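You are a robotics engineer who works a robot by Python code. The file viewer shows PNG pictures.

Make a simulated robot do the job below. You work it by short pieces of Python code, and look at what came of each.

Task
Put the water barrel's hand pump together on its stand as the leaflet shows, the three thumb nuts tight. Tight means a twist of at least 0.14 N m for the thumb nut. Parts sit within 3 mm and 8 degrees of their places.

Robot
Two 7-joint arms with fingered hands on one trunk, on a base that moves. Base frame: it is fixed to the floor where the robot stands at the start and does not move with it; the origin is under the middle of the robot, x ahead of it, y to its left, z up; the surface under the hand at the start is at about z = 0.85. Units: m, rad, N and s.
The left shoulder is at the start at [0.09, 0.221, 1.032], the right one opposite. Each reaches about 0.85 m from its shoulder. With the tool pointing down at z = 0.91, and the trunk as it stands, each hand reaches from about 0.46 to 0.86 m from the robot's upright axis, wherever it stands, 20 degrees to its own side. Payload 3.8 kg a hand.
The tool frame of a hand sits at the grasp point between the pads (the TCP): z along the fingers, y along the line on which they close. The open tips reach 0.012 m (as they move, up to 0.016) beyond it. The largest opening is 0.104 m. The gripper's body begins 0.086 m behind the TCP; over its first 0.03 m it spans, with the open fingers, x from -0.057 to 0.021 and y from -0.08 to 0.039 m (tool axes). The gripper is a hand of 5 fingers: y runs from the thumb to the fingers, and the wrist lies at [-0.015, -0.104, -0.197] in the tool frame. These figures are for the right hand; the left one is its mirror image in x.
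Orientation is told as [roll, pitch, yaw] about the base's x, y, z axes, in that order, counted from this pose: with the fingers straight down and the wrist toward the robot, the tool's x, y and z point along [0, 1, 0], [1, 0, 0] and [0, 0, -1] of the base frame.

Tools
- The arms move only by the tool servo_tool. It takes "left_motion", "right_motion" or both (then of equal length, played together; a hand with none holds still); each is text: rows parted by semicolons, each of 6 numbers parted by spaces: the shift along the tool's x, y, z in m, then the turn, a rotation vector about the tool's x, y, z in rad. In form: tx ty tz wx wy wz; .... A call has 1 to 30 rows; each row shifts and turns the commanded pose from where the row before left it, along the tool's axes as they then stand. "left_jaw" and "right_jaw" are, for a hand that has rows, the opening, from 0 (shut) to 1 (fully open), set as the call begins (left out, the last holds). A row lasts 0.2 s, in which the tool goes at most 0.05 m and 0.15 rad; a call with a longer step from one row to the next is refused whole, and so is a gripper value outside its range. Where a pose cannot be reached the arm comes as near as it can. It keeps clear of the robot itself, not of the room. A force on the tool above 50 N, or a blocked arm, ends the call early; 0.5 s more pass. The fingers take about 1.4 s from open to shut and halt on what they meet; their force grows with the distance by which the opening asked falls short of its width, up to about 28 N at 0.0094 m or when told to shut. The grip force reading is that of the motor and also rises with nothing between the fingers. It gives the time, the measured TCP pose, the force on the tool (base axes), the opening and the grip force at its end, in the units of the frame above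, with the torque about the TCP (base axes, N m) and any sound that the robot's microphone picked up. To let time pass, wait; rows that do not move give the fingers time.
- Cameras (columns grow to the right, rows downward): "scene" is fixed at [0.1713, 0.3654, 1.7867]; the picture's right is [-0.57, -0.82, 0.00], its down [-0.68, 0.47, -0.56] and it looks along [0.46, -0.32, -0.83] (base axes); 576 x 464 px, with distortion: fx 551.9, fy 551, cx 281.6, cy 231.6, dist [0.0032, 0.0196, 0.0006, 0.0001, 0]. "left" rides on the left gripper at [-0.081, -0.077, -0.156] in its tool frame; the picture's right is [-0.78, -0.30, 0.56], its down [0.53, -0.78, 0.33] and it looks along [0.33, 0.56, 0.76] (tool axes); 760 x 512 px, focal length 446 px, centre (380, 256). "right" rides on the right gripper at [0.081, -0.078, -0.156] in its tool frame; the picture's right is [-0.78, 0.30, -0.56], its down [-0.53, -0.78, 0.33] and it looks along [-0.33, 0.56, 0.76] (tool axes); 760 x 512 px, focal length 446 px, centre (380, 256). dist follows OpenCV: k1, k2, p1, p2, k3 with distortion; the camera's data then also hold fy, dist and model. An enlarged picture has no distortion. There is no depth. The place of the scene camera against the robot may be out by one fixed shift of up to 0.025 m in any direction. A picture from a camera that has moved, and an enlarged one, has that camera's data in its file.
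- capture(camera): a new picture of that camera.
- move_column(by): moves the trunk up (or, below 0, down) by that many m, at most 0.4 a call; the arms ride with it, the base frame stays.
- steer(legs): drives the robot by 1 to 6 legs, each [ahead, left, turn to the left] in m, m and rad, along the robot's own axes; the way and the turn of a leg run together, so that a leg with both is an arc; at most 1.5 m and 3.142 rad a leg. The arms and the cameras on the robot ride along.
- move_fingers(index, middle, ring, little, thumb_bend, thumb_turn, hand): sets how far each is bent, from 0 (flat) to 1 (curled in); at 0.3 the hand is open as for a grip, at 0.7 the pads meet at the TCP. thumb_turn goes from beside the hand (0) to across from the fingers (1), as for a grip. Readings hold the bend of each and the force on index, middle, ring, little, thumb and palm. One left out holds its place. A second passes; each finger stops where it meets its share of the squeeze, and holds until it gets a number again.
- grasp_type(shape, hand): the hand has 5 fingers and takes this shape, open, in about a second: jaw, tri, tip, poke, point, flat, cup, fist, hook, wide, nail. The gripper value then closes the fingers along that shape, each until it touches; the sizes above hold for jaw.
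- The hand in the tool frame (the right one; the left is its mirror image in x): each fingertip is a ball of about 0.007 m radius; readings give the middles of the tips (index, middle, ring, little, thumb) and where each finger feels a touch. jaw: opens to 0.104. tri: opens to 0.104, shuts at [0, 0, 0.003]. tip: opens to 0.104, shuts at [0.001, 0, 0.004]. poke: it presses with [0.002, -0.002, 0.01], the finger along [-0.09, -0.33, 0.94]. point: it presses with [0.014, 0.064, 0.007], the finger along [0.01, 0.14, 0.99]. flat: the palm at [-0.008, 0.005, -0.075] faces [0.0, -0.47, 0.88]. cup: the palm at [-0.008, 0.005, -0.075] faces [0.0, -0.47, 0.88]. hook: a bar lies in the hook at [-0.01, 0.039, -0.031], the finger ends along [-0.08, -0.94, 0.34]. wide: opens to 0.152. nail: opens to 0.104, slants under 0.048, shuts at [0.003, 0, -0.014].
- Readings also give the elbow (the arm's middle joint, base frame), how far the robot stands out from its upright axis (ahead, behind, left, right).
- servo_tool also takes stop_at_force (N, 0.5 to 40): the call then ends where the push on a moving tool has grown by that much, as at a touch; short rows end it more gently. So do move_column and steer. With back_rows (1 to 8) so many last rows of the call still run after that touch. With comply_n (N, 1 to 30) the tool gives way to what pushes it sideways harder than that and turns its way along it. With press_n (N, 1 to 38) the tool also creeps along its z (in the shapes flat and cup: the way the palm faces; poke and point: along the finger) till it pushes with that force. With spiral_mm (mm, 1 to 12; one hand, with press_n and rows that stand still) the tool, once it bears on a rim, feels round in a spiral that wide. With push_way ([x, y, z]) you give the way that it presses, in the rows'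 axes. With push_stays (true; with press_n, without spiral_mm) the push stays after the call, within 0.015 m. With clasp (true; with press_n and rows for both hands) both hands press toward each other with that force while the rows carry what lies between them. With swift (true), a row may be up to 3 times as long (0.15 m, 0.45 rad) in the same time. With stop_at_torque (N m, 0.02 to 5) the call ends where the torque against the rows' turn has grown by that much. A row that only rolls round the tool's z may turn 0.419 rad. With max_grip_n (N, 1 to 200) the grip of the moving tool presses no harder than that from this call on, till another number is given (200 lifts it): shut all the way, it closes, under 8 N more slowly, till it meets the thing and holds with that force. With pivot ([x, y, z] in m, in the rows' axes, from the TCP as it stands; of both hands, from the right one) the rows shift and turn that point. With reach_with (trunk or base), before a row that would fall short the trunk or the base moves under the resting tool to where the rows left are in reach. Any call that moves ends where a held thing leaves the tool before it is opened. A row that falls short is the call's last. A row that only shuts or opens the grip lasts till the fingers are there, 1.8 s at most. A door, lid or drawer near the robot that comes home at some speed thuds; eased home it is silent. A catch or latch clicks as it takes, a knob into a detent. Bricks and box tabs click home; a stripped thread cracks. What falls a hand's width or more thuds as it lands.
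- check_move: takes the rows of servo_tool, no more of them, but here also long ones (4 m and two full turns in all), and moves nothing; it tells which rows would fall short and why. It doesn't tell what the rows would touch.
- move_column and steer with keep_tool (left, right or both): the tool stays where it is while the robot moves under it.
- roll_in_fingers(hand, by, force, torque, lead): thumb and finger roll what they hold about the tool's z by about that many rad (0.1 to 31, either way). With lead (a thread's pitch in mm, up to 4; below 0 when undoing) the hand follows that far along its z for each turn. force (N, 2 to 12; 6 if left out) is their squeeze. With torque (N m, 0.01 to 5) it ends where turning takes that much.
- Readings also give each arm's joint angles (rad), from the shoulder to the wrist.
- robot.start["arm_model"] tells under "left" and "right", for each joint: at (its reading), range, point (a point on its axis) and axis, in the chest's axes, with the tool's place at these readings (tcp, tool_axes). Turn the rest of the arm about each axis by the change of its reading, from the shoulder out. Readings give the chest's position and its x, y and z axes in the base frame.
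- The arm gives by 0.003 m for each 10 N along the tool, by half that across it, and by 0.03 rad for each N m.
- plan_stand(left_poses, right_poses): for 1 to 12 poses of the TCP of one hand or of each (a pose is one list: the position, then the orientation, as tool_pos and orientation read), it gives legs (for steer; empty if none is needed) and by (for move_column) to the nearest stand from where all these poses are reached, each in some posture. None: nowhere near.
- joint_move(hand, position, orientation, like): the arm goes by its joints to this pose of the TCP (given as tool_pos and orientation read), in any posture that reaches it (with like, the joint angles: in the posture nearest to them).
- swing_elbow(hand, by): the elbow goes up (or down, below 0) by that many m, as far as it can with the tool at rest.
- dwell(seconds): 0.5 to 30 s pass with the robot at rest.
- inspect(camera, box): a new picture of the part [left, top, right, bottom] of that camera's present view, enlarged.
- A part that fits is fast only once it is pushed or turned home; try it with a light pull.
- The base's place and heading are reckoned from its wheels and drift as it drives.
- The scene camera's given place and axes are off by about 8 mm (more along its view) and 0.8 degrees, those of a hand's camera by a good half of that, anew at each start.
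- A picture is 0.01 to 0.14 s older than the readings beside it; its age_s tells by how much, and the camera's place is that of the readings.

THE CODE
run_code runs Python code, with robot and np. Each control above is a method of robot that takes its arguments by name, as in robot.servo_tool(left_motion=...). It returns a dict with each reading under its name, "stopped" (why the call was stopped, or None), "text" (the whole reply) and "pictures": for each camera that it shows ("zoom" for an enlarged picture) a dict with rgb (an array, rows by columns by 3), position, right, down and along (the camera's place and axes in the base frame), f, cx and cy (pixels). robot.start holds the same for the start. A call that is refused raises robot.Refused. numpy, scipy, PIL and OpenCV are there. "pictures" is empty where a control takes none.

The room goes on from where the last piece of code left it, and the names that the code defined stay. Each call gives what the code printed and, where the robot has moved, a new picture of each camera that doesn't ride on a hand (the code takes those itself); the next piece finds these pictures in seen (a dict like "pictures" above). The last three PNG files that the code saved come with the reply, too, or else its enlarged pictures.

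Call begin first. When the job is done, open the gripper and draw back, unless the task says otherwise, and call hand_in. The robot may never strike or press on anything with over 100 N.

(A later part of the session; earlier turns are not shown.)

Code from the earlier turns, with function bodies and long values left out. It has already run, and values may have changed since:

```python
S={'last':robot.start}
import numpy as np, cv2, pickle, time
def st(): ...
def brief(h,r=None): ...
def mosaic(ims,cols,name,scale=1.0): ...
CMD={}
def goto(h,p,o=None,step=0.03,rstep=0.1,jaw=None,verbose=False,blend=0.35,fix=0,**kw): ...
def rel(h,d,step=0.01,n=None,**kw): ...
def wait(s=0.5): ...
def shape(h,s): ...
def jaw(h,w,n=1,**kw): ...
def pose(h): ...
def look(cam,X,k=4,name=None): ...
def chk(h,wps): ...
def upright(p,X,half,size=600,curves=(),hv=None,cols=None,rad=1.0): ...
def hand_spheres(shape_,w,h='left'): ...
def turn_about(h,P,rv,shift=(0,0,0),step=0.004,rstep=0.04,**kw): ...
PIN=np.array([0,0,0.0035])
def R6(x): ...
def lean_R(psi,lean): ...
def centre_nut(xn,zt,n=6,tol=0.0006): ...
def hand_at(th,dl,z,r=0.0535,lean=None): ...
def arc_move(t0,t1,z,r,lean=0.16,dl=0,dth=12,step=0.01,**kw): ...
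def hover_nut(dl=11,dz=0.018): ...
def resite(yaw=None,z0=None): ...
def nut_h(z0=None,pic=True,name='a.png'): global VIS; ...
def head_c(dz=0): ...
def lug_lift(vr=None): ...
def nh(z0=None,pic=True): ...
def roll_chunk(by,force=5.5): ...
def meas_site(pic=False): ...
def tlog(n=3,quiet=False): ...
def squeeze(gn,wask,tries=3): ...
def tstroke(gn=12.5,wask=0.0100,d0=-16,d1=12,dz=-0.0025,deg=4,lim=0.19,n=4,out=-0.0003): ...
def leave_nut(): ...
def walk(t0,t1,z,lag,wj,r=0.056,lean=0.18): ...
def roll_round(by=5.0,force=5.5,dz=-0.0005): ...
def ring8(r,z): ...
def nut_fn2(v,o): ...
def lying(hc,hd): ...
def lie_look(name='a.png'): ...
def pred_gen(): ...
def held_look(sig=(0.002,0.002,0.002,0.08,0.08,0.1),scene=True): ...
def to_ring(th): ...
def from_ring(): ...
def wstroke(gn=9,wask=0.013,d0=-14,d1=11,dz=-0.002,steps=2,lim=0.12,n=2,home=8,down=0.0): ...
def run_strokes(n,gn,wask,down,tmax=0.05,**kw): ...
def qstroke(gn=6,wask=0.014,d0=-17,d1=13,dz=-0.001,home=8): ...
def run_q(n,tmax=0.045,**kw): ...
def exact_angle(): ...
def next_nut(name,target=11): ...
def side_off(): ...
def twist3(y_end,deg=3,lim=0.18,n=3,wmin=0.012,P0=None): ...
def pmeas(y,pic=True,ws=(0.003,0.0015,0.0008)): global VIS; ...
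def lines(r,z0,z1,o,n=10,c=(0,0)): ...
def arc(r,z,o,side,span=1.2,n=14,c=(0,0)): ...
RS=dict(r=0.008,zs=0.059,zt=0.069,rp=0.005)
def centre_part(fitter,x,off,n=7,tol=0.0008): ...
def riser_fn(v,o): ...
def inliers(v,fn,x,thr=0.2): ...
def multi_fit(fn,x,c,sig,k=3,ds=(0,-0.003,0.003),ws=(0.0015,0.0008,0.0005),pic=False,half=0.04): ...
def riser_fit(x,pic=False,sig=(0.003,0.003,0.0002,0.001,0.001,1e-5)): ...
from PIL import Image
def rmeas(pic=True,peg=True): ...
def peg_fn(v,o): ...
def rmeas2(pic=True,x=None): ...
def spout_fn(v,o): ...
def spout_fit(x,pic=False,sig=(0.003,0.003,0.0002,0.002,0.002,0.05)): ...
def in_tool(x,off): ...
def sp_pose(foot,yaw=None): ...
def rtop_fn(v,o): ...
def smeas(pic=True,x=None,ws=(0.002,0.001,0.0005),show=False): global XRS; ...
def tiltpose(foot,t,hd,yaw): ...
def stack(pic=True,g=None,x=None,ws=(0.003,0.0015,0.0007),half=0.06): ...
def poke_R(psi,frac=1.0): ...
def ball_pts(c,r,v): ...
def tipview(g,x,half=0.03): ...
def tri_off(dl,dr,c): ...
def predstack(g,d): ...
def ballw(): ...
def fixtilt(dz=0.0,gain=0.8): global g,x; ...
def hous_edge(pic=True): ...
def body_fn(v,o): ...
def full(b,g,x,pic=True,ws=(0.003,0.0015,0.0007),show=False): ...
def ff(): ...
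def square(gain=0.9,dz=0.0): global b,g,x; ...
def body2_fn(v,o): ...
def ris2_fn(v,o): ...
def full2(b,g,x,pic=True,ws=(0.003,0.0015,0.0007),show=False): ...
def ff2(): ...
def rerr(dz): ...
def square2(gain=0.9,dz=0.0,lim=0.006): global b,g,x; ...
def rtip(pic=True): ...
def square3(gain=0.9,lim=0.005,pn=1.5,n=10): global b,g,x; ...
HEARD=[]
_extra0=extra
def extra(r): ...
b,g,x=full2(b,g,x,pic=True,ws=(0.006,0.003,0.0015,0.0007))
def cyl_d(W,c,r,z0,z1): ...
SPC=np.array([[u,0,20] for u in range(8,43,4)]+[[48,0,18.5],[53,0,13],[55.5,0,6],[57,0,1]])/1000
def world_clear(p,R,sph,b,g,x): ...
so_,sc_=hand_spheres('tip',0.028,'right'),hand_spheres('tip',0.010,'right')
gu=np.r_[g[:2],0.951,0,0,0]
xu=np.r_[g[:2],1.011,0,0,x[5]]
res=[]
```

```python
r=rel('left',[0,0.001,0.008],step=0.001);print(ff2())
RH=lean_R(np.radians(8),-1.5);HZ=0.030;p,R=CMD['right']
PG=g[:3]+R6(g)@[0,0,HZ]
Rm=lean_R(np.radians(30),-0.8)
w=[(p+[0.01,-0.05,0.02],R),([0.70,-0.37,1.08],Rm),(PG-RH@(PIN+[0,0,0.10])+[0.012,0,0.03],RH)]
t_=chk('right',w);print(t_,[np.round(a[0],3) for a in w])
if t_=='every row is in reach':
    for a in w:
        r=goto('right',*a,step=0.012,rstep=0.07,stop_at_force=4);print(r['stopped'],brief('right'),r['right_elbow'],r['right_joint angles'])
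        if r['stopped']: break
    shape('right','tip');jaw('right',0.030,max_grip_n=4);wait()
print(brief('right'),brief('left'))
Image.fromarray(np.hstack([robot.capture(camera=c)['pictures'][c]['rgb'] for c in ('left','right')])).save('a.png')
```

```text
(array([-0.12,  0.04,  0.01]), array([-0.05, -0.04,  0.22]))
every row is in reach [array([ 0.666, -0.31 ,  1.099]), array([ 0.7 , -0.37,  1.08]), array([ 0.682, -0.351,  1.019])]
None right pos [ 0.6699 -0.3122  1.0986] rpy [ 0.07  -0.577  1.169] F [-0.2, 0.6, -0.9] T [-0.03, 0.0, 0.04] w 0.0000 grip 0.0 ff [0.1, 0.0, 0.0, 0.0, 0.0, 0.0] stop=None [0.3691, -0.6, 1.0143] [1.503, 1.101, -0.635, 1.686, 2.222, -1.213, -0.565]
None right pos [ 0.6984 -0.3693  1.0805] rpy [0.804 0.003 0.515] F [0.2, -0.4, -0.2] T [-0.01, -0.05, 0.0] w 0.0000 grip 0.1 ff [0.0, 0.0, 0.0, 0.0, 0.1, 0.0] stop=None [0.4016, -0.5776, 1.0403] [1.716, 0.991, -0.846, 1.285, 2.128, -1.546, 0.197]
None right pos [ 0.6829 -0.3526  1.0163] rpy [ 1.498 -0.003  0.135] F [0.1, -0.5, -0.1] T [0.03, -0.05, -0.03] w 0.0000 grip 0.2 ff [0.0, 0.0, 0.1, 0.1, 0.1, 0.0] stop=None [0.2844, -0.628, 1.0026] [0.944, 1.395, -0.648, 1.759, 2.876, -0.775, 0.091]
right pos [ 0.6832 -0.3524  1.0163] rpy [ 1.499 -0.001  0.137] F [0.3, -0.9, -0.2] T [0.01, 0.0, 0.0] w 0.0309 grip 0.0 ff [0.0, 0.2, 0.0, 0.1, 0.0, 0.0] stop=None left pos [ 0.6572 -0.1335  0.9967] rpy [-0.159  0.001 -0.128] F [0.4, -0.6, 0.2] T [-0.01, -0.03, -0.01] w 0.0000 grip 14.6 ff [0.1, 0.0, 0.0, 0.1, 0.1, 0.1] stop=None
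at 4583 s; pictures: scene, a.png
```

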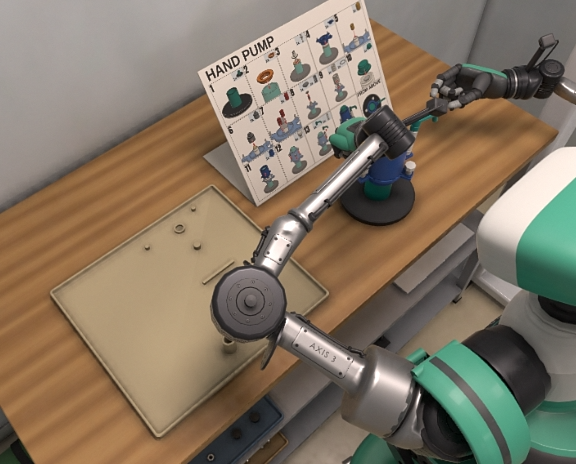

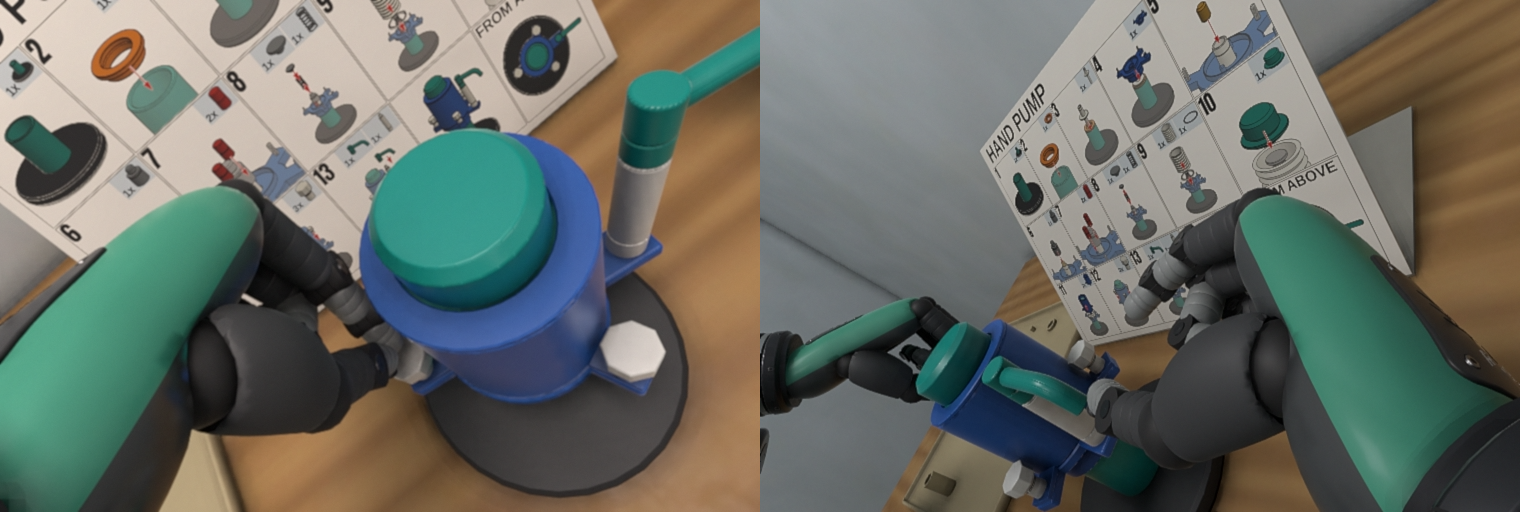

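```python
w=[(PG-RH@(PIN+[0,0,0.10])+[0,0,-0.002],RH),(PG-RH@(PIN+[0,0,0.06])+[0,0,-0.002],RH),(PG-RH@(PIN+[0,0,0.025]),RH)]
print([world_clear(PG-RH@(PIN+[0,0,s]),RH,so_,b,g,x) for s in (0.1,0.08,0.06,0.04,0.02,0)],chk('right',w))
for a in w:
    r=goto('right',*a,step=0.005,stop_at_force=1.5);print(r['stopped'],brief('right'),r['right_elbow'])
    if r['stopped']: break
wait()
b,g,x=full2(b,g,x,pic=True)
Image.fromarray(np.hstack([robot.capture(camera=c)['pictures'][c]['rgb'] for c in ('left','right')])).save('b.png')
```

```text
[(np.float64(0.032857116845792234), 'spout'), (np.float64(0.017154205832683234), 'spout'), (np.float64(0.009708524685479163), 'spout'), (np.float64(0.015390014145753946), 'spout'), (np.float64(0.015475918138857507), 'spout'), (np.float64(0.01452538257494465), 'hous')] every row is in reach
None right pos [ 0.67   -0.3531  0.9865] rpy [1.505 0.003 0.136] F [0.6, -0.8, 0.4] T [0.01, -0.02, -0.01] w 0.0309 grip 0.0 ff [0.0, 0.0, 0.0, 0.0, 0.1, 0.1] stop=None [0.2697, -0.6304, 0.9892]
None right pos [ 0.6662 -0.3141  0.9851] rpy [1.505 0.005 0.136] F [-0.8, -0.3, -0.2] T [-0.03, -0.03, -0.02] w 0.0309 grip 0.0 ff [0.1, 0.1, 0.1, 0.1, 0.0, 0.1] stop=None [0.2752, -0.6183, 0.949]
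None right pos [ 0.66   -0.28    0.9833] rpy [1.498 0.    0.137] F [-0.5, 0.3, 0.7] T [-0.02, 0.03, 0.0] w 0.0309 grip 0.0 ff [0.0, 0.0, 0.0, 0.1, 0.0, 0.1] stop=None [0.2828, -0.609, 0.9247]
body [ 0.6569 -0.1853  0.951   0.0059 -0.0029] yaw -92.3 | riser [ 0.6551 -0.2457  0.9518  0.1283  0.0224] | spout [ 0.6561 -0.2527  1.0116  0.1599  0.032 ] yaw -90.4 | rel tilt [0.122 0.025] inl [48, 29, 37, 24, 43, 35]
at 4590 s; pictures: scene, a.png, b.png
```

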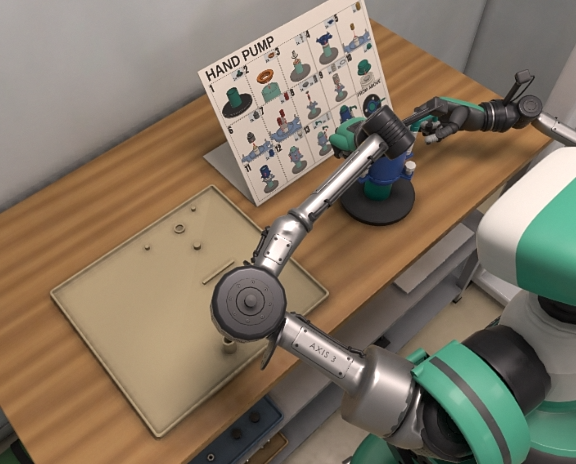

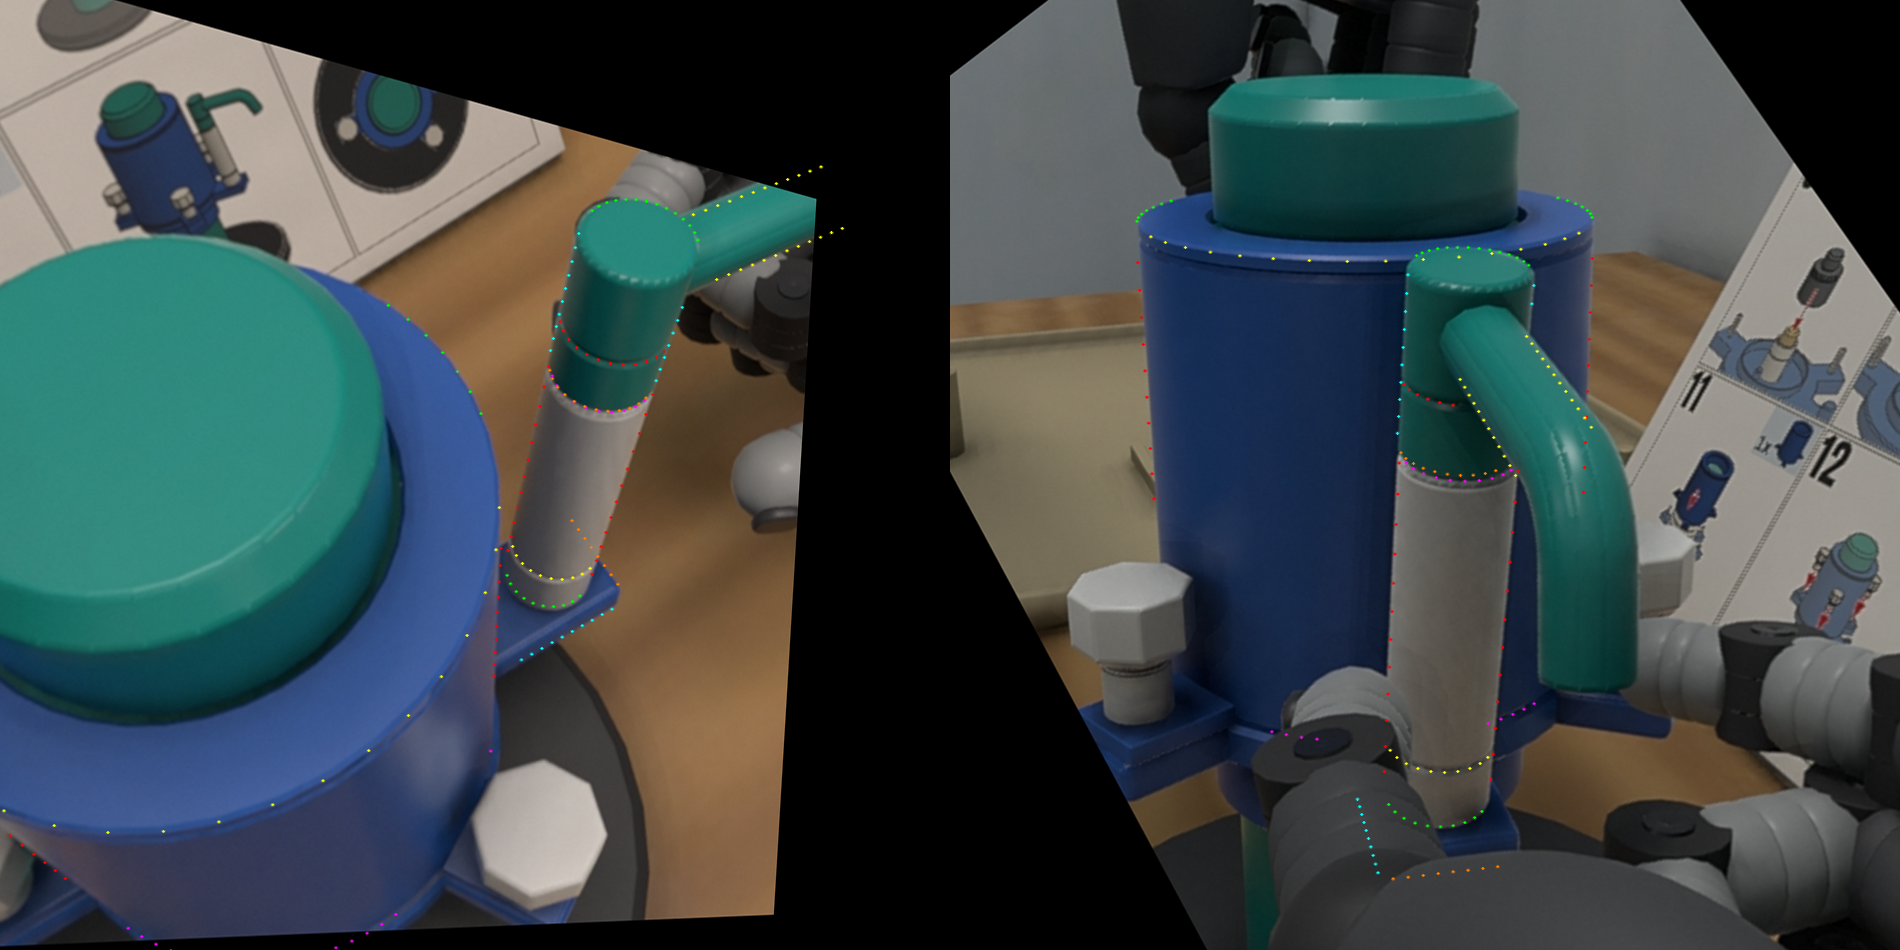

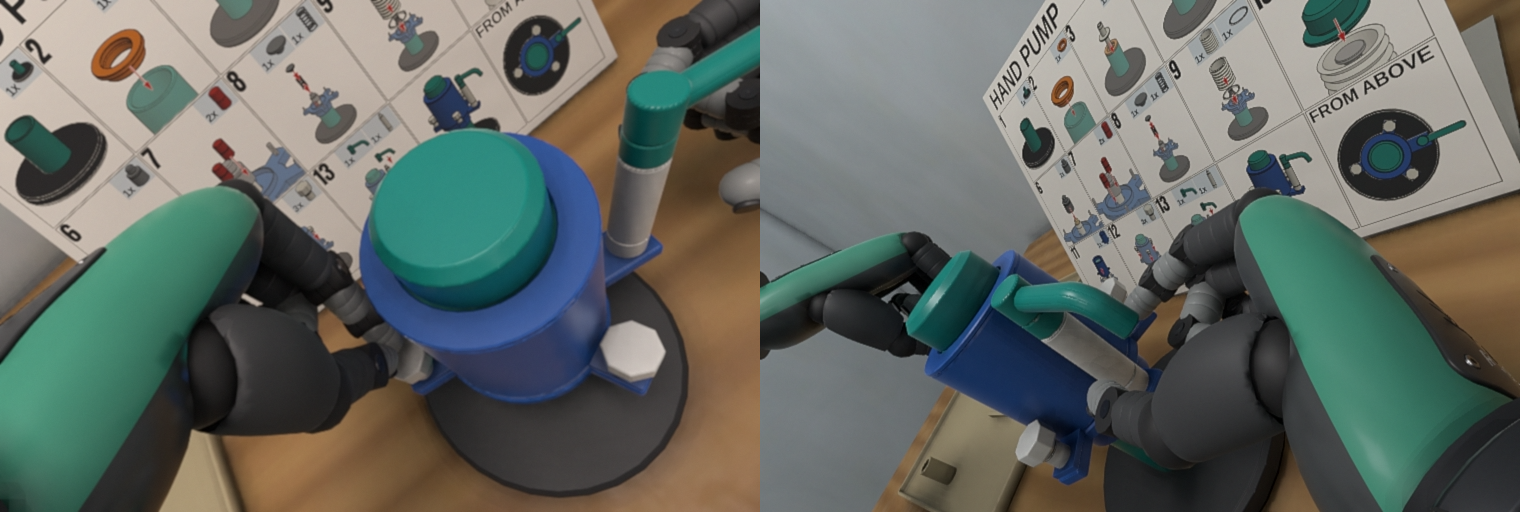

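```python
def perr():
    p,R=pose('right');return g[:3]+R6(g)@[0,0,HZ]-(p+R@PIN+S['vr']['dv'][:3])
e=perr();print(np.round(e*1000,1));r=rel('right',e-RH@[0,0,0.006],step=0.003,stop_at_force=1.2);wait();print(r['stopped'])
r=rel('left',[0,-0.001,-0.005],step=0.001,stop_at_force=1.2)
for i in range(6):
    FL,FR=ff2();print('z %.4f'%pose('left')[0][2],FL,FR)
    if FL[2]>0.55: break
    r=rel('left',[0,0,-0.0007],step=0.0004)
for i in range(6):
    b,g,x=full2(b,g,x,pic=True,ws=(0.002,0.001,0.0007));e=perr();print(np.round(e*1000,1),np.round(S['vr']['dv']*1000,1))
    if (np.linalg.norm(e[:2])<0.0008 and abs(e[2])<0.002) or i==5: break
    r=rel('right',e*0.8,step=0.002,stop_at_force=1.2);wait()
P_=g[:3]+R6(g)@[0,0,HZ];mosaic([upright(look(cn,P_,3),P_,0.035,800) for cn in ('left','right')],2,'b.png');print(ff2())
```

```text
[-5.5 25.4 -1.1]
None
z 0.9908 [-0.06  0.33  0.28] [ 0.25 -0.03 -0.02]
z 0.9903 [-0.34 -0.04  0.29] [-0.32 -0.16  0.31]
z 0.9904 [ 0.03  0.13 -0.18] [ 0.14 -0.23  0.19]
z 0.9889 [-0.12  0.14  0.1 ] [ 0.08  0.03 -0.01]
z 0.9889 [ 0.03 -0.15  0.15] [0.18 0.15 0.16]
z 0.9892 [ 0.12 -0.33  1.31] [ 0.02 -0.08  0.07]
body [ 0.6577 -0.1852  0.9509 -0.0018 -0.0044] yaw -92.1 | riser [ 0.6556 -0.2445  0.9523  0.1323  0.0302] | spout [ 0.657  -0.2517  1.0121  0.1623  0.0425] yaw -90.3 | rel tilt [0.134 0.035] inl [49, 29, 35, 26, 40, 28]
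[ 1.5  5.8 -0.5] [ 0.7  1.4 -0.7 -1.5 -0.1  0.1]
body [ 0.6574 -0.1842  0.9513  0.0035 -0.0024] yaw -92.1 | riser [ 0.6555 -0.2443  0.9524  0.1283  0.0303] | spout [ 0.657  -0.2514  1.0123  0.1464  0.0384] yaw -88.9 | rel tilt [0.125 0.033] inl [48, 37, 35, 26, 41, 37]
[-1.1  2.2  0.1] [ 1.6  0.3 -0.3 -0.7  0.4 -0.1]
body [ 0.6575 -0.1845  0.9514  0.0022 -0.0021] yaw -92.1 | riser [ 0.6555 -0.2442  0.9524  0.1342  0.0335] | spout [ 0.6569 -0.2514  1.0123  0.1629  0.0383] yaw -90.0 | rel tilt [0.132 0.036] inl [50, 38, 38, 21, 41, 30]
[ 2.3 -0.  -1. ] [ 0.2  0.4  0.2 -1.3 -0.3 -0.2]
body [ 0.6574 -0.1841  0.9513  0.0025 -0.0031] yaw -92.0 | riser [ 0.6554 -0.2437  0.9524  0.1348  0.0327] | spout [ 0.6568 -0.2511  1.0123  0.158   0.047 ] yaw -90.3 | rel tilt [0.132 0.036] inl [48, 38, 34, 21, 40, 27]
[-1.8  1.6  1.2] [ 0.6 -0.4 -0.8 -0.4  0.5  0.7]
body [ 0.6574 -0.1839  0.9512  0.0032 -0.0026] yaw -92.0 | riser [ 0.6554 -0.2436  0.9521  0.134   0.0335] | spout [ 0.6569 -0.2509  1.0121  0.1614  0.0443] yaw -90.2 | rel tilt [0.131 0.036] inl [50, 41, 36, 22, 42, 25]
[ 0.4  2.6 -0.4] [-0.3 -0.7 -0.9 -0.5  0.1  0.7]
body [ 0.6569 -0.184   0.9511  0.0022 -0.0025] yaw -92.0 | riser [ 0.6549 -0.2436  0.9522  0.1342  0.0323] | spout [ 0.6564 -0.2508  1.0121  0.1645  0.0398] yaw -90.0 | rel tilt [0.132 0.035] inl [48, 42, 38, 19, 43, 29]
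[-0.3  1.3 -1.6] [ 0.5 -1.3 -0.1 -0.4  0.2  0.4]
(array([0.04, 0.12, 1.28]), array([-0.32, -0.03,  0.04]))
at 4609 s; pictures: scene, a.png, b.png
```

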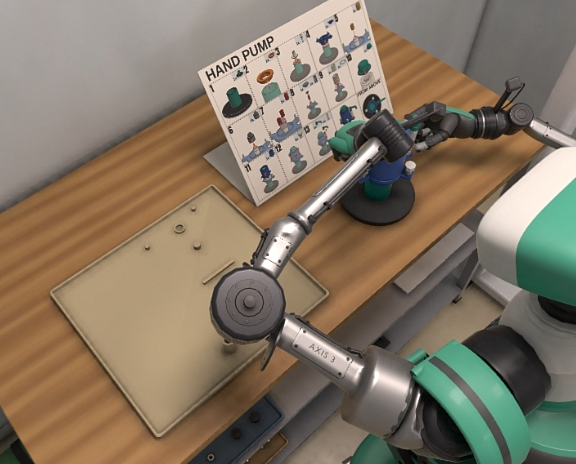

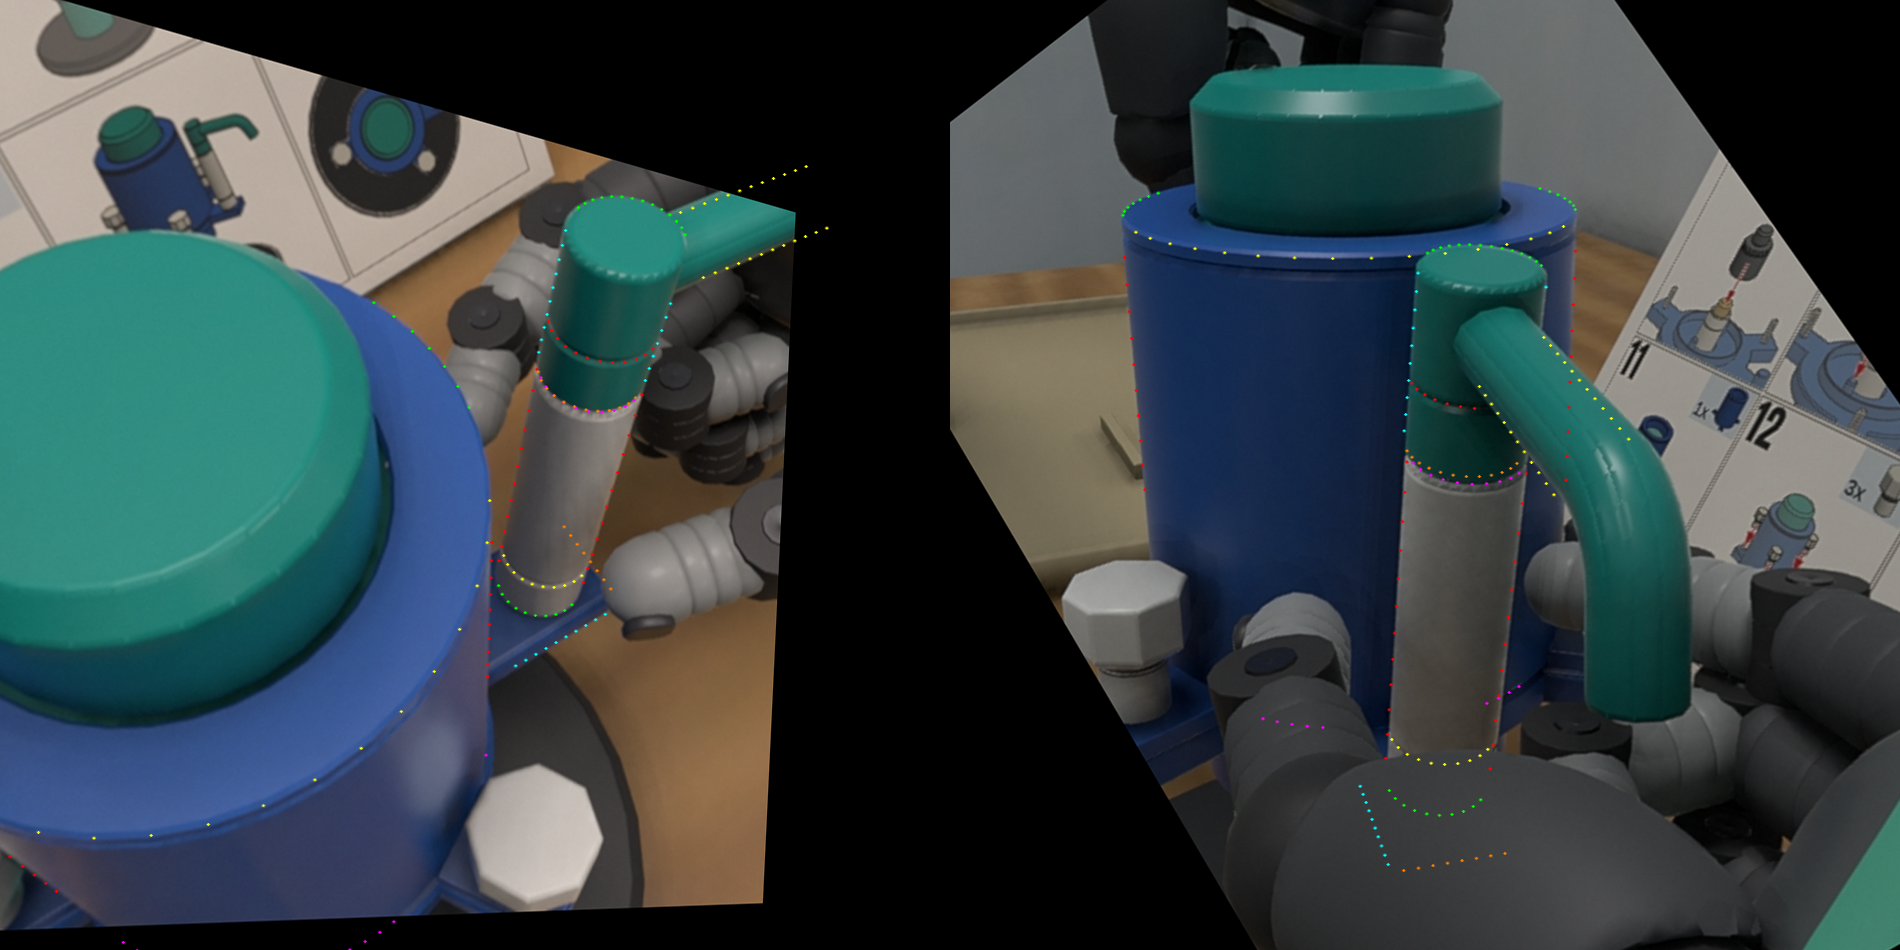

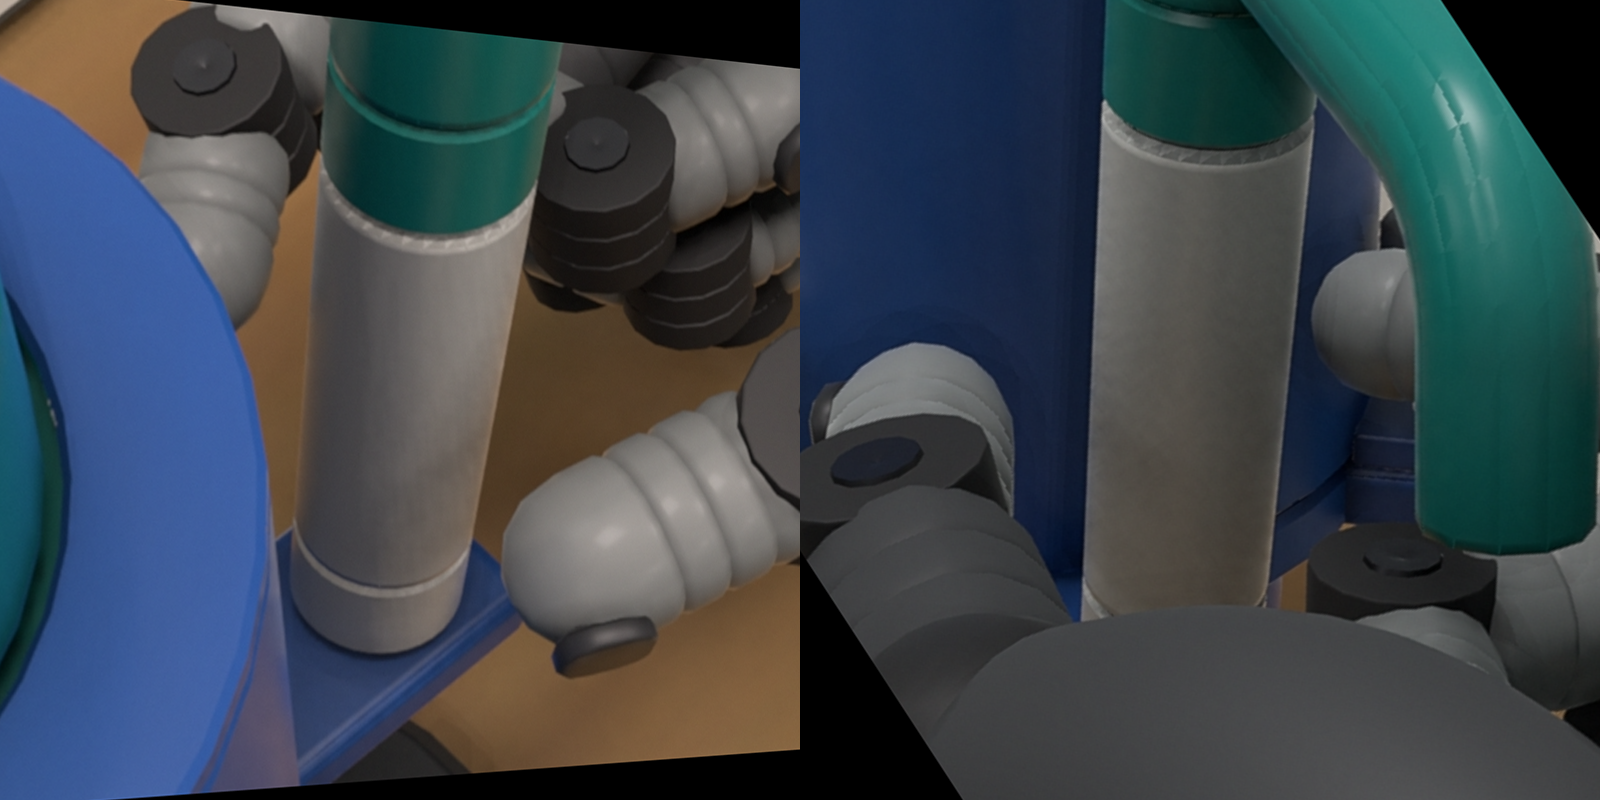

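```python
jaw('right',0.0,max_grip_n=4);wait(1.0);print(brief('right'),ff2())
def ris2_fn(v,o):
    if v['cam']=='left': return [('body',lines(RS['r'],0.004,RS['zs']-0.002,o,14)),('foot',arc(RS['r']-0.0002,0.0003,o,'near',1.1,10)),('sh',arc(RS['r']-0.0002,0.0597,o,'near',1.1,10))]
    return [('body',lines(RS['r'],0.04,RS['zs']-0.002,o,7)),('sh',arc(RS['r']-0.0002,0.0603,o,'near',1.1,10))]
b,g,x=full2(b,g,x,pic=False)
def upr(gain=1.0,dz=0.0,rot=True):
    global b,g,x
    t=(g[3:5]-b[3:5])*gain
    if rot: r=turn_about('right',g[:3],np.r_[-t,0],shift=[0,0,dz],rstep=0.015)
    else: r=rel('right',[-t[1]*HZ,t[0]*HZ,dz],step=0.0005)
    FL,FR=ff2();print('FL',FL,'FR',FR,'w %.1f'%(st()['right_width']*1000),st()['right_finger forces'])
    g[3:5]-=t;x[3:5]-=t;x[:3]=g[:3]+R6(g)@[0,0,0.06];b,g,x=full2(b,g,x,pic=True);return FR
FR=upr(0.85,-0.0005)
```

```text
right pos [ 0.6567 -0.253   0.9838] rpy [1.498 0.    0.137] F [0.2, -0.2, 0.5] T [-0.03, 0.02, -0.02] w 0.0076 grip 4.4 ff [5.9, 0.0, 0.0, 0.0, 5.9, 0.1] stop=None (array([ 0.01, -0.02,  1.42]), array([0.24, 0.43, 0.53]))
body [ 0.6567 -0.1841  0.9511  0.0019 -0.0032] yaw -92.2 | riser [ 0.6547 -0.2435  0.9519  0.1419  0.0342] | spout [ 0.6563 -0.2511  1.0121  0.1648  0.0327] yaw -89.2 | rel tilt [0.14  0.037] inl [46, 36, 25, 12, 45, 30]
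FL [-0.33  0.13  1.37] FR [ 0.01 -0.45 -0.02] w 6.3 [5.7, 0.0, 0.0, 0.0, 5.9, 0.0]
body [ 0.6573 -0.1849  0.9513 -0.0016 -0.003 ] yaw -92.4 | riser [ 0.6559 -0.2444  0.9517 -0.0117 -0.0615] | spout [ 0.6517 -0.2431  1.0122 -0.0028 -0.0496] yaw -90.4 | rel tilt [-0.01  -0.058] inl [45, 27, 28, 15, 36, 32]
at 4615 s; pictures: scene, a.png
```

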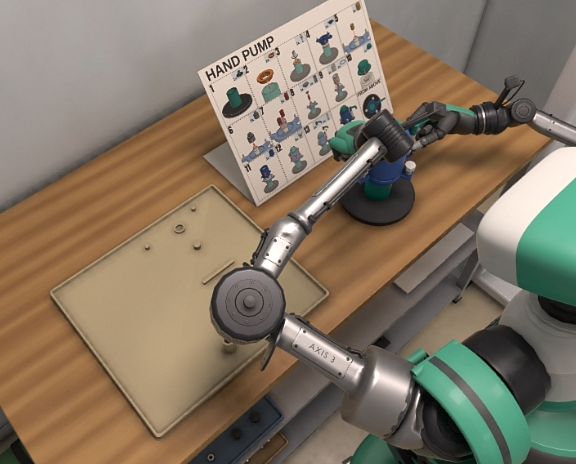

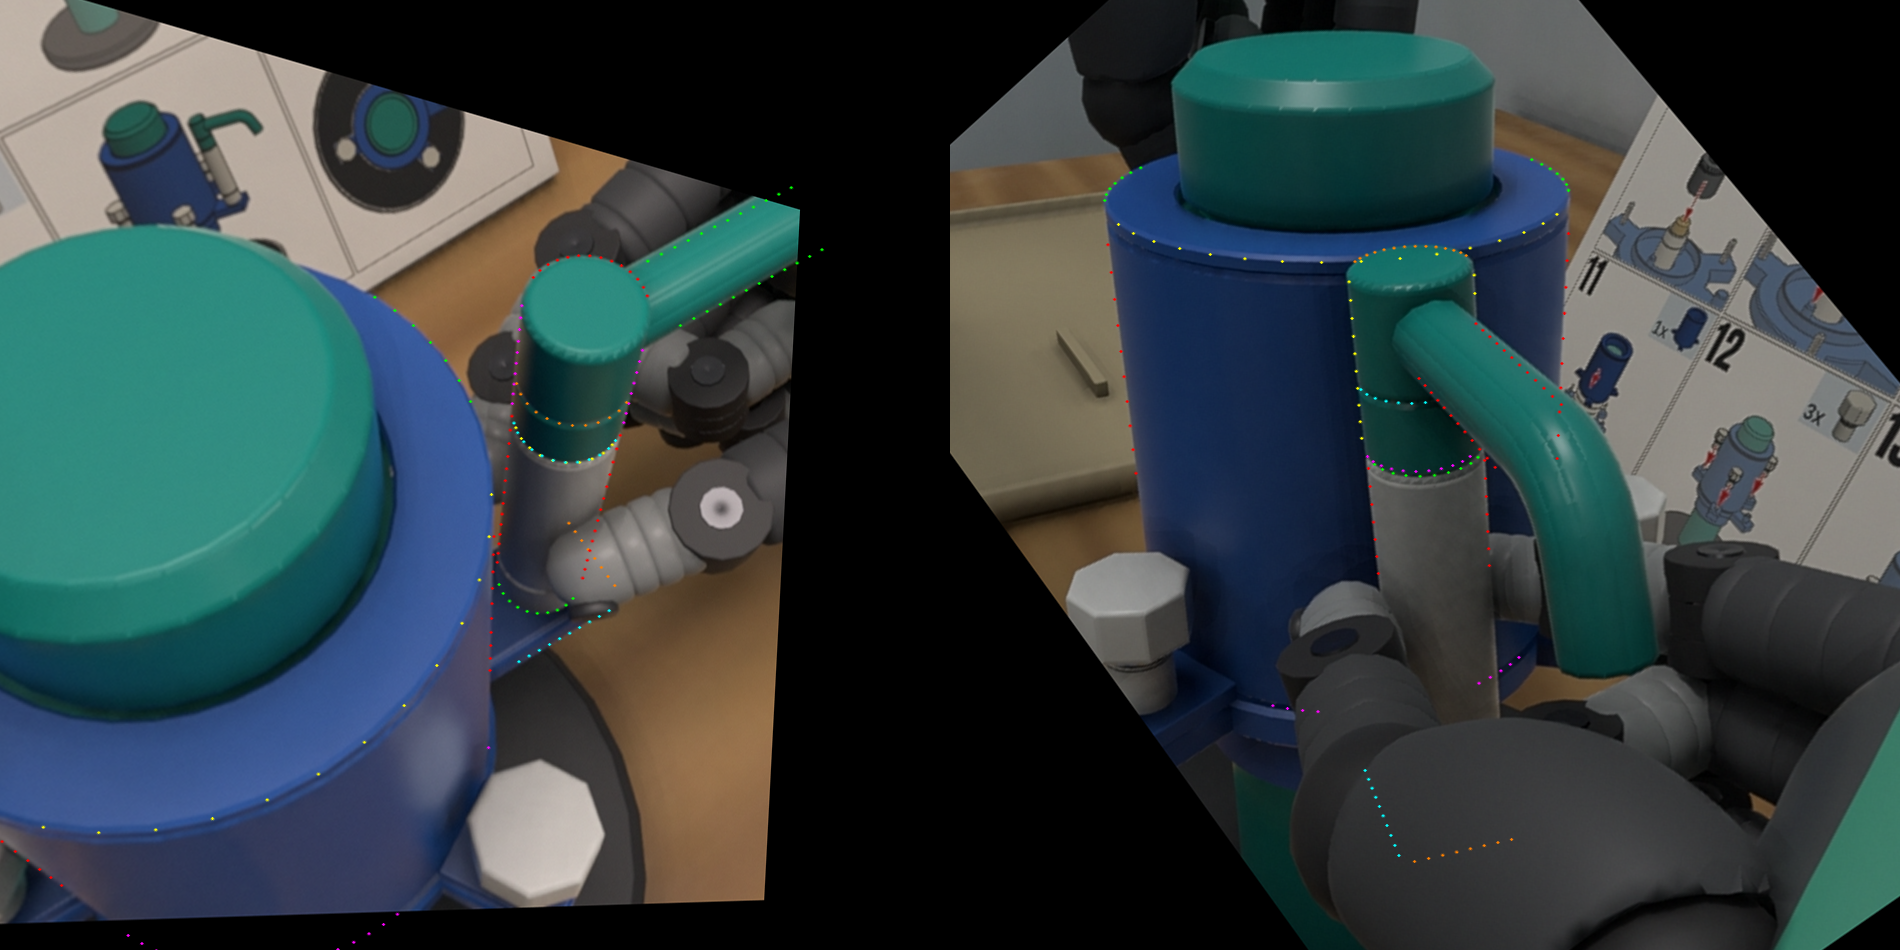

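```python
jaw('right',0.0062,max_grip_n=4.5);wait(0.8);print(brief('right'))
b,g,x=full2(b,g,x,pic=False)
for i in range(4):
    if np.linalg.norm(g[3:5]-b[3:5])<0.018: break
    FR=upr(0.7,0.0,rot=False)
print(HEARD)
```

```text
right pos [ 0.6555 -0.247   0.9819] rpy [ 1.381 -0.021  0.139] F [-0.4, 0.5, 0.6] T [0.01, -0.04, -0.01] w 0.0094 grip 3.7 ff [1.7, 0.0, 0.1, 0.0, 1.8, 0.0] stop=None
body [ 0.6575 -0.185   0.9513 -0.0024 -0.0043] yaw -92.4 | riser [ 0.656  -0.2445  0.9517 -0.005  -0.0585] | spout [ 0.6519 -0.2436  1.0122  0.0008 -0.0521] yaw -91.7 | rel tilt [-0.003 -0.054] inl [46, 28, 31, 14, 41, 33]
FL [-0.24 -0.13  1.32] FR [-0.08 -0.41  0.6 ] w 9.2 [4.7, 0.0, 0.1, 0.1, 4.6, 0.0]
body [ 0.6576 -0.1856  0.9513 -0.0049 -0.0042] yaw -92.5 | riser [ 0.6558 -0.2447  0.9517  0.015  -0.0378] | spout [ 0.6531 -0.2451  1.0121  0.0216 -0.028 ] yaw -92.5 | rel tilt [ 0.02  -0.034] inl [48, 29, 30, 20, 38, 35]
FL [-0.22 -0.11  1.46] FR [-0.17  0.2   0.92] w 7.5 [4.9, 0.1, 0.0, 0.0, 5.3, 0.0]
body [ 0.6573 -0.1857  0.9511 -0.002  -0.0043] yaw -92.2 | riser [ 0.6563 -0.2445  0.9514  0.0168 -0.0211] | spout [ 0.6548 -0.2449  1.0117  0.0153 -0.0045] yaw -92.1 | rel tilt [ 0.019 -0.017] inl [47, 28, 21, 20, 41, 33]
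FL [-0.24  0.13  1.03] FR [-0.48 -0.07  0.53] w 7.3 [4.1, 0.1, 0.0, 0.1, 4.9, 0.1]
body [ 0.6582 -0.1851  0.9511 -0.0031 -0.0039] yaw -92.3 | riser [ 0.6574 -0.2444  0.9516  0.0047 -0.0523] | spout [ 0.6538 -0.2441  1.0119  0.0119 -0.0427] yaw -92.2 | rel tilt [ 0.008 -0.048] inl [44, 30, 29, 18, 39, 39]
FL [-0.39  0.21  1.15] FR [-0.25 -0.05  0.39] w 8.3 [4.6, 0.0, 0.1, 0.0, 5.2, 0.0]
body [ 0.6587 -0.1851  0.9512 -0.0027 -0.0047] yaw -91.4 | riser [ 0.6586 -0.2442  0.9516  0.0242 -0.0468] | spout [ 0.6555 -0.2451  1.0119  0.0285 -0.0333] yaw -91.9 | rel tilt [ 0.027 -0.042] inl [52, 27, 24, 19, 35, 34]
[]
at 4624 s; pictures: scene, a.png
```

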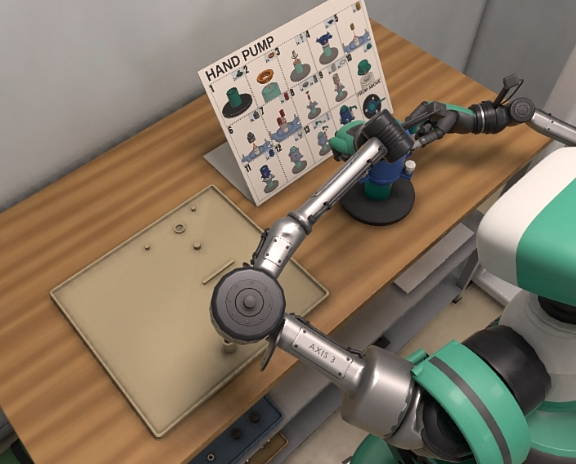

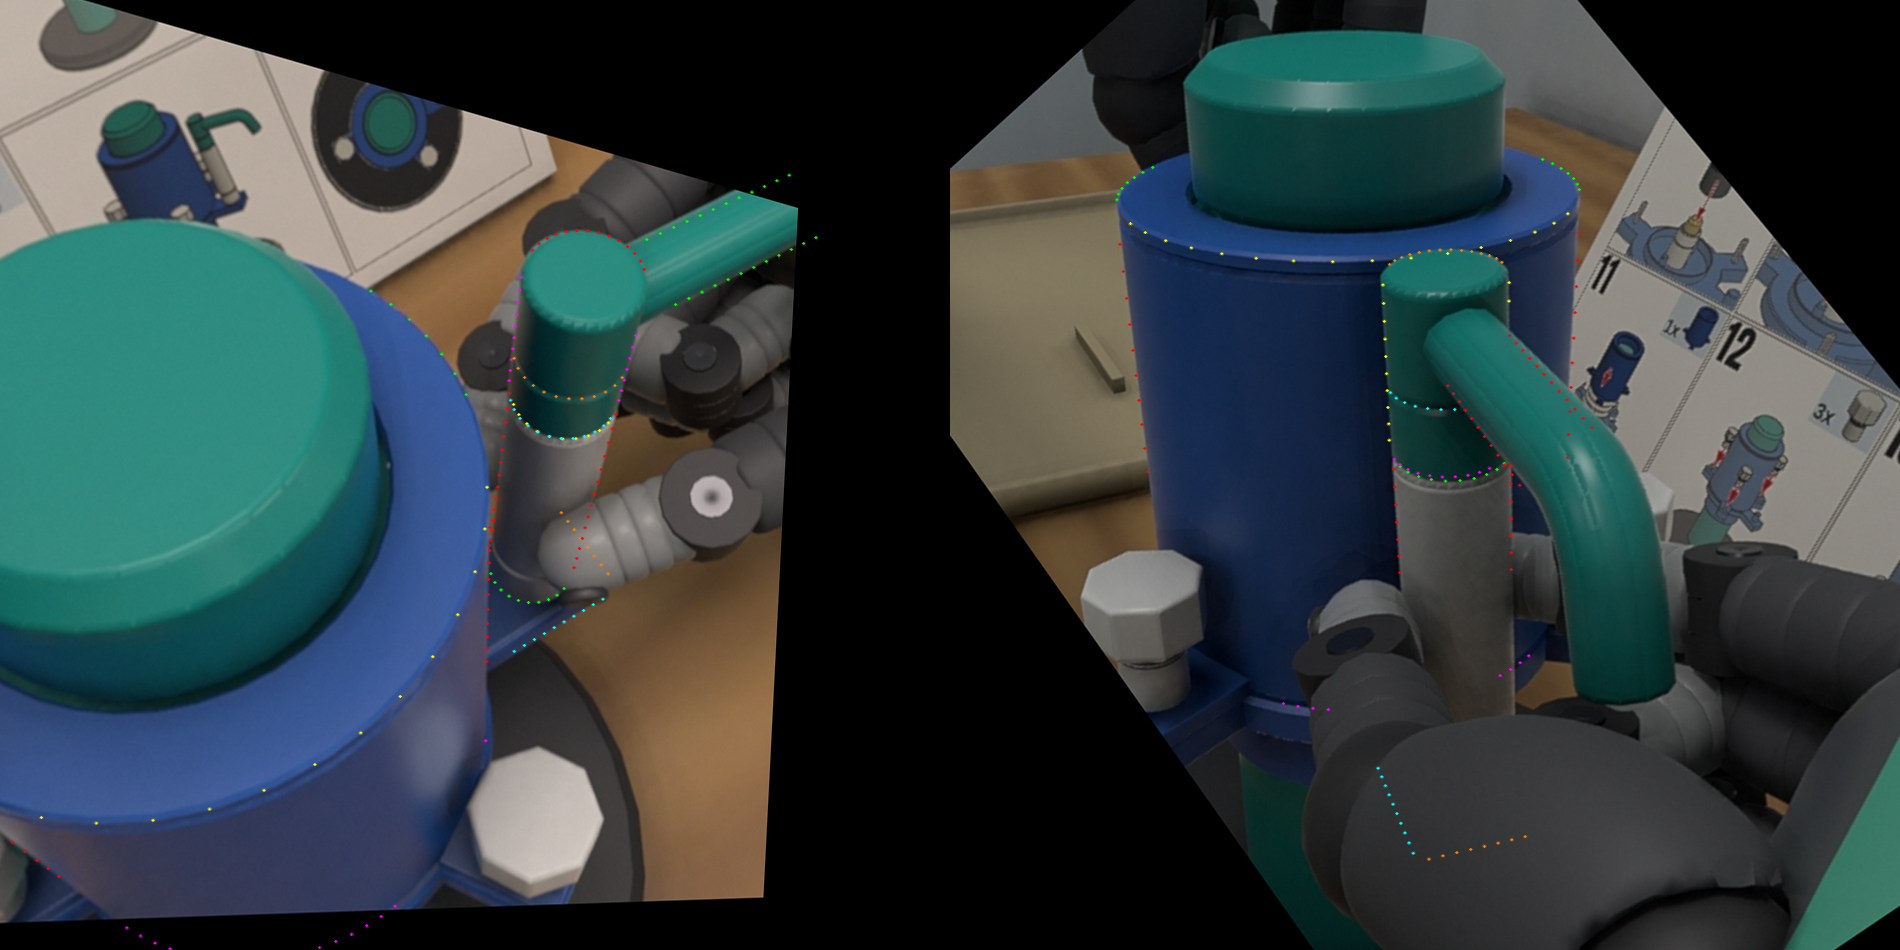

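```python
for i in range(3):
    if np.linalg.norm(g[3:5]-b[3:5])<0.02: break
    FR=upr(0.8,0.0,rot=True)
for i in range(7):
    if HEARD or FR[2]>6 or np.linalg.norm(b[3:5])>0.04: break
    FR=upr(0.4,-0.0008,rot=True)
print(HEARD)
```

```text
FL [-0.12  0.18  1.03] FR [-0.33 -0.23 -0.01] w 8.3 [4.6, 0.1, 0.0, 0.1, 5.0, 0.0]
body [ 0.659  -0.1852  0.9511 -0.007  -0.004 ] yaw -91.2 | riser [ 0.659  -0.2442  0.9517 -0.0249 -0.0313] | spout [ 0.6568 -0.2421  1.012  -0.0162 -0.0228] yaw -91.8 | rel tilt [-0.018 -0.027] inl [46, 25, 29, 21, 39, 35]
FL [-0.3   0.4   0.82] FR [-0.51 -0.27 -0.08] w 8.2 [4.5, 0.0, 0.0, 0.0, 5.2, 0.0]
body [ 0.6586 -0.1845  0.9513 -0.0014 -0.003 ] yaw -90.4 | riser [ 0.6592 -0.2443  0.9515 -0.0262 -0.0024] | spout [ 0.6587 -0.2421  1.0121 -0.0143 -0.0028] yaw -91.8 | rel tilt [-0.025  0.001] inl [43, 29, 29, 15, 45, 36]
FL [-0.07 -0.17  1.33] FR [0.1  0.38 0.1 ] w 8.2 [4.7, 0.1, 0.0, 0.1, 5.0, 0.1]
body [ 0.6586 -0.1844  0.9512 -0.0017 -0.0036] yaw -90.5 | riser [ 0.6586 -0.2443  0.9514  0.035  -0.0112] | spout [ 0.6576 -0.2456  1.0119  0.0466 -0.003 ] yaw -91.9 | rel tilt [ 0.037 -0.008] inl [49, 29, 30, 16, 46, 34]
FL [-0.21 -0.26  1.52] FR [0.05 0.17 1.03] w 8.2 [5.1, 0.1, 0.0, 0.0, 5.0, 0.0]
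body [ 0.6584 -0.1846  0.9514  0.0014 -0.0033] yaw -90.6 | riser [ 0.6585 -0.2445  0.9514  0.0281 -0.0042] | spout [ 0.658  -0.2455  1.0118  0.0355  0.008 ] yaw -91.9 | rel tilt [ 0.027 -0.001] inl [43, 31, 23, 18, 46, 31]
FL [-0.17 -0.42  1.46] FR [ 0.16 -0.08  2.37] w 8.2 [4.9, 0.0, 0.0, 0.0, 5.2, 0.1]
body [ 0.6588 -0.1847  0.9513  0.0012 -0.004 ] yaw -90.5 | riser [ 0.6592 -0.2444  0.9514  0.0156  0.0033] | spout [ 0.6591 -0.2447  1.0117  0.0172  0.0137] yaw -92.0 | rel tilt [0.014 0.007] inl [45, 31, 27, 18, 44, 37]
  >> heard : snap
FL [ 0.24 -0.48  1.81] FR [0.36 0.17 4.89] w 8.2 [5.4, 0.0, 0.0, 0.1, 5.2, 0.0]
body [ 0.6587 -0.1848  0.9513  0.0067 -0.0016] yaw -90.2 | riser [ 0.6588 -0.2447  0.9512  0.0135  0.013 ] | spout [ 0.6592 -0.2449  1.0116  0.0251  0.0106] yaw -91.9 | rel tilt [0.007 0.015] inl [45, 27, 29, 15, 43, 36]
[(4631.5, 'snap')]
at 4632 s; pictures: scene, a.png
```

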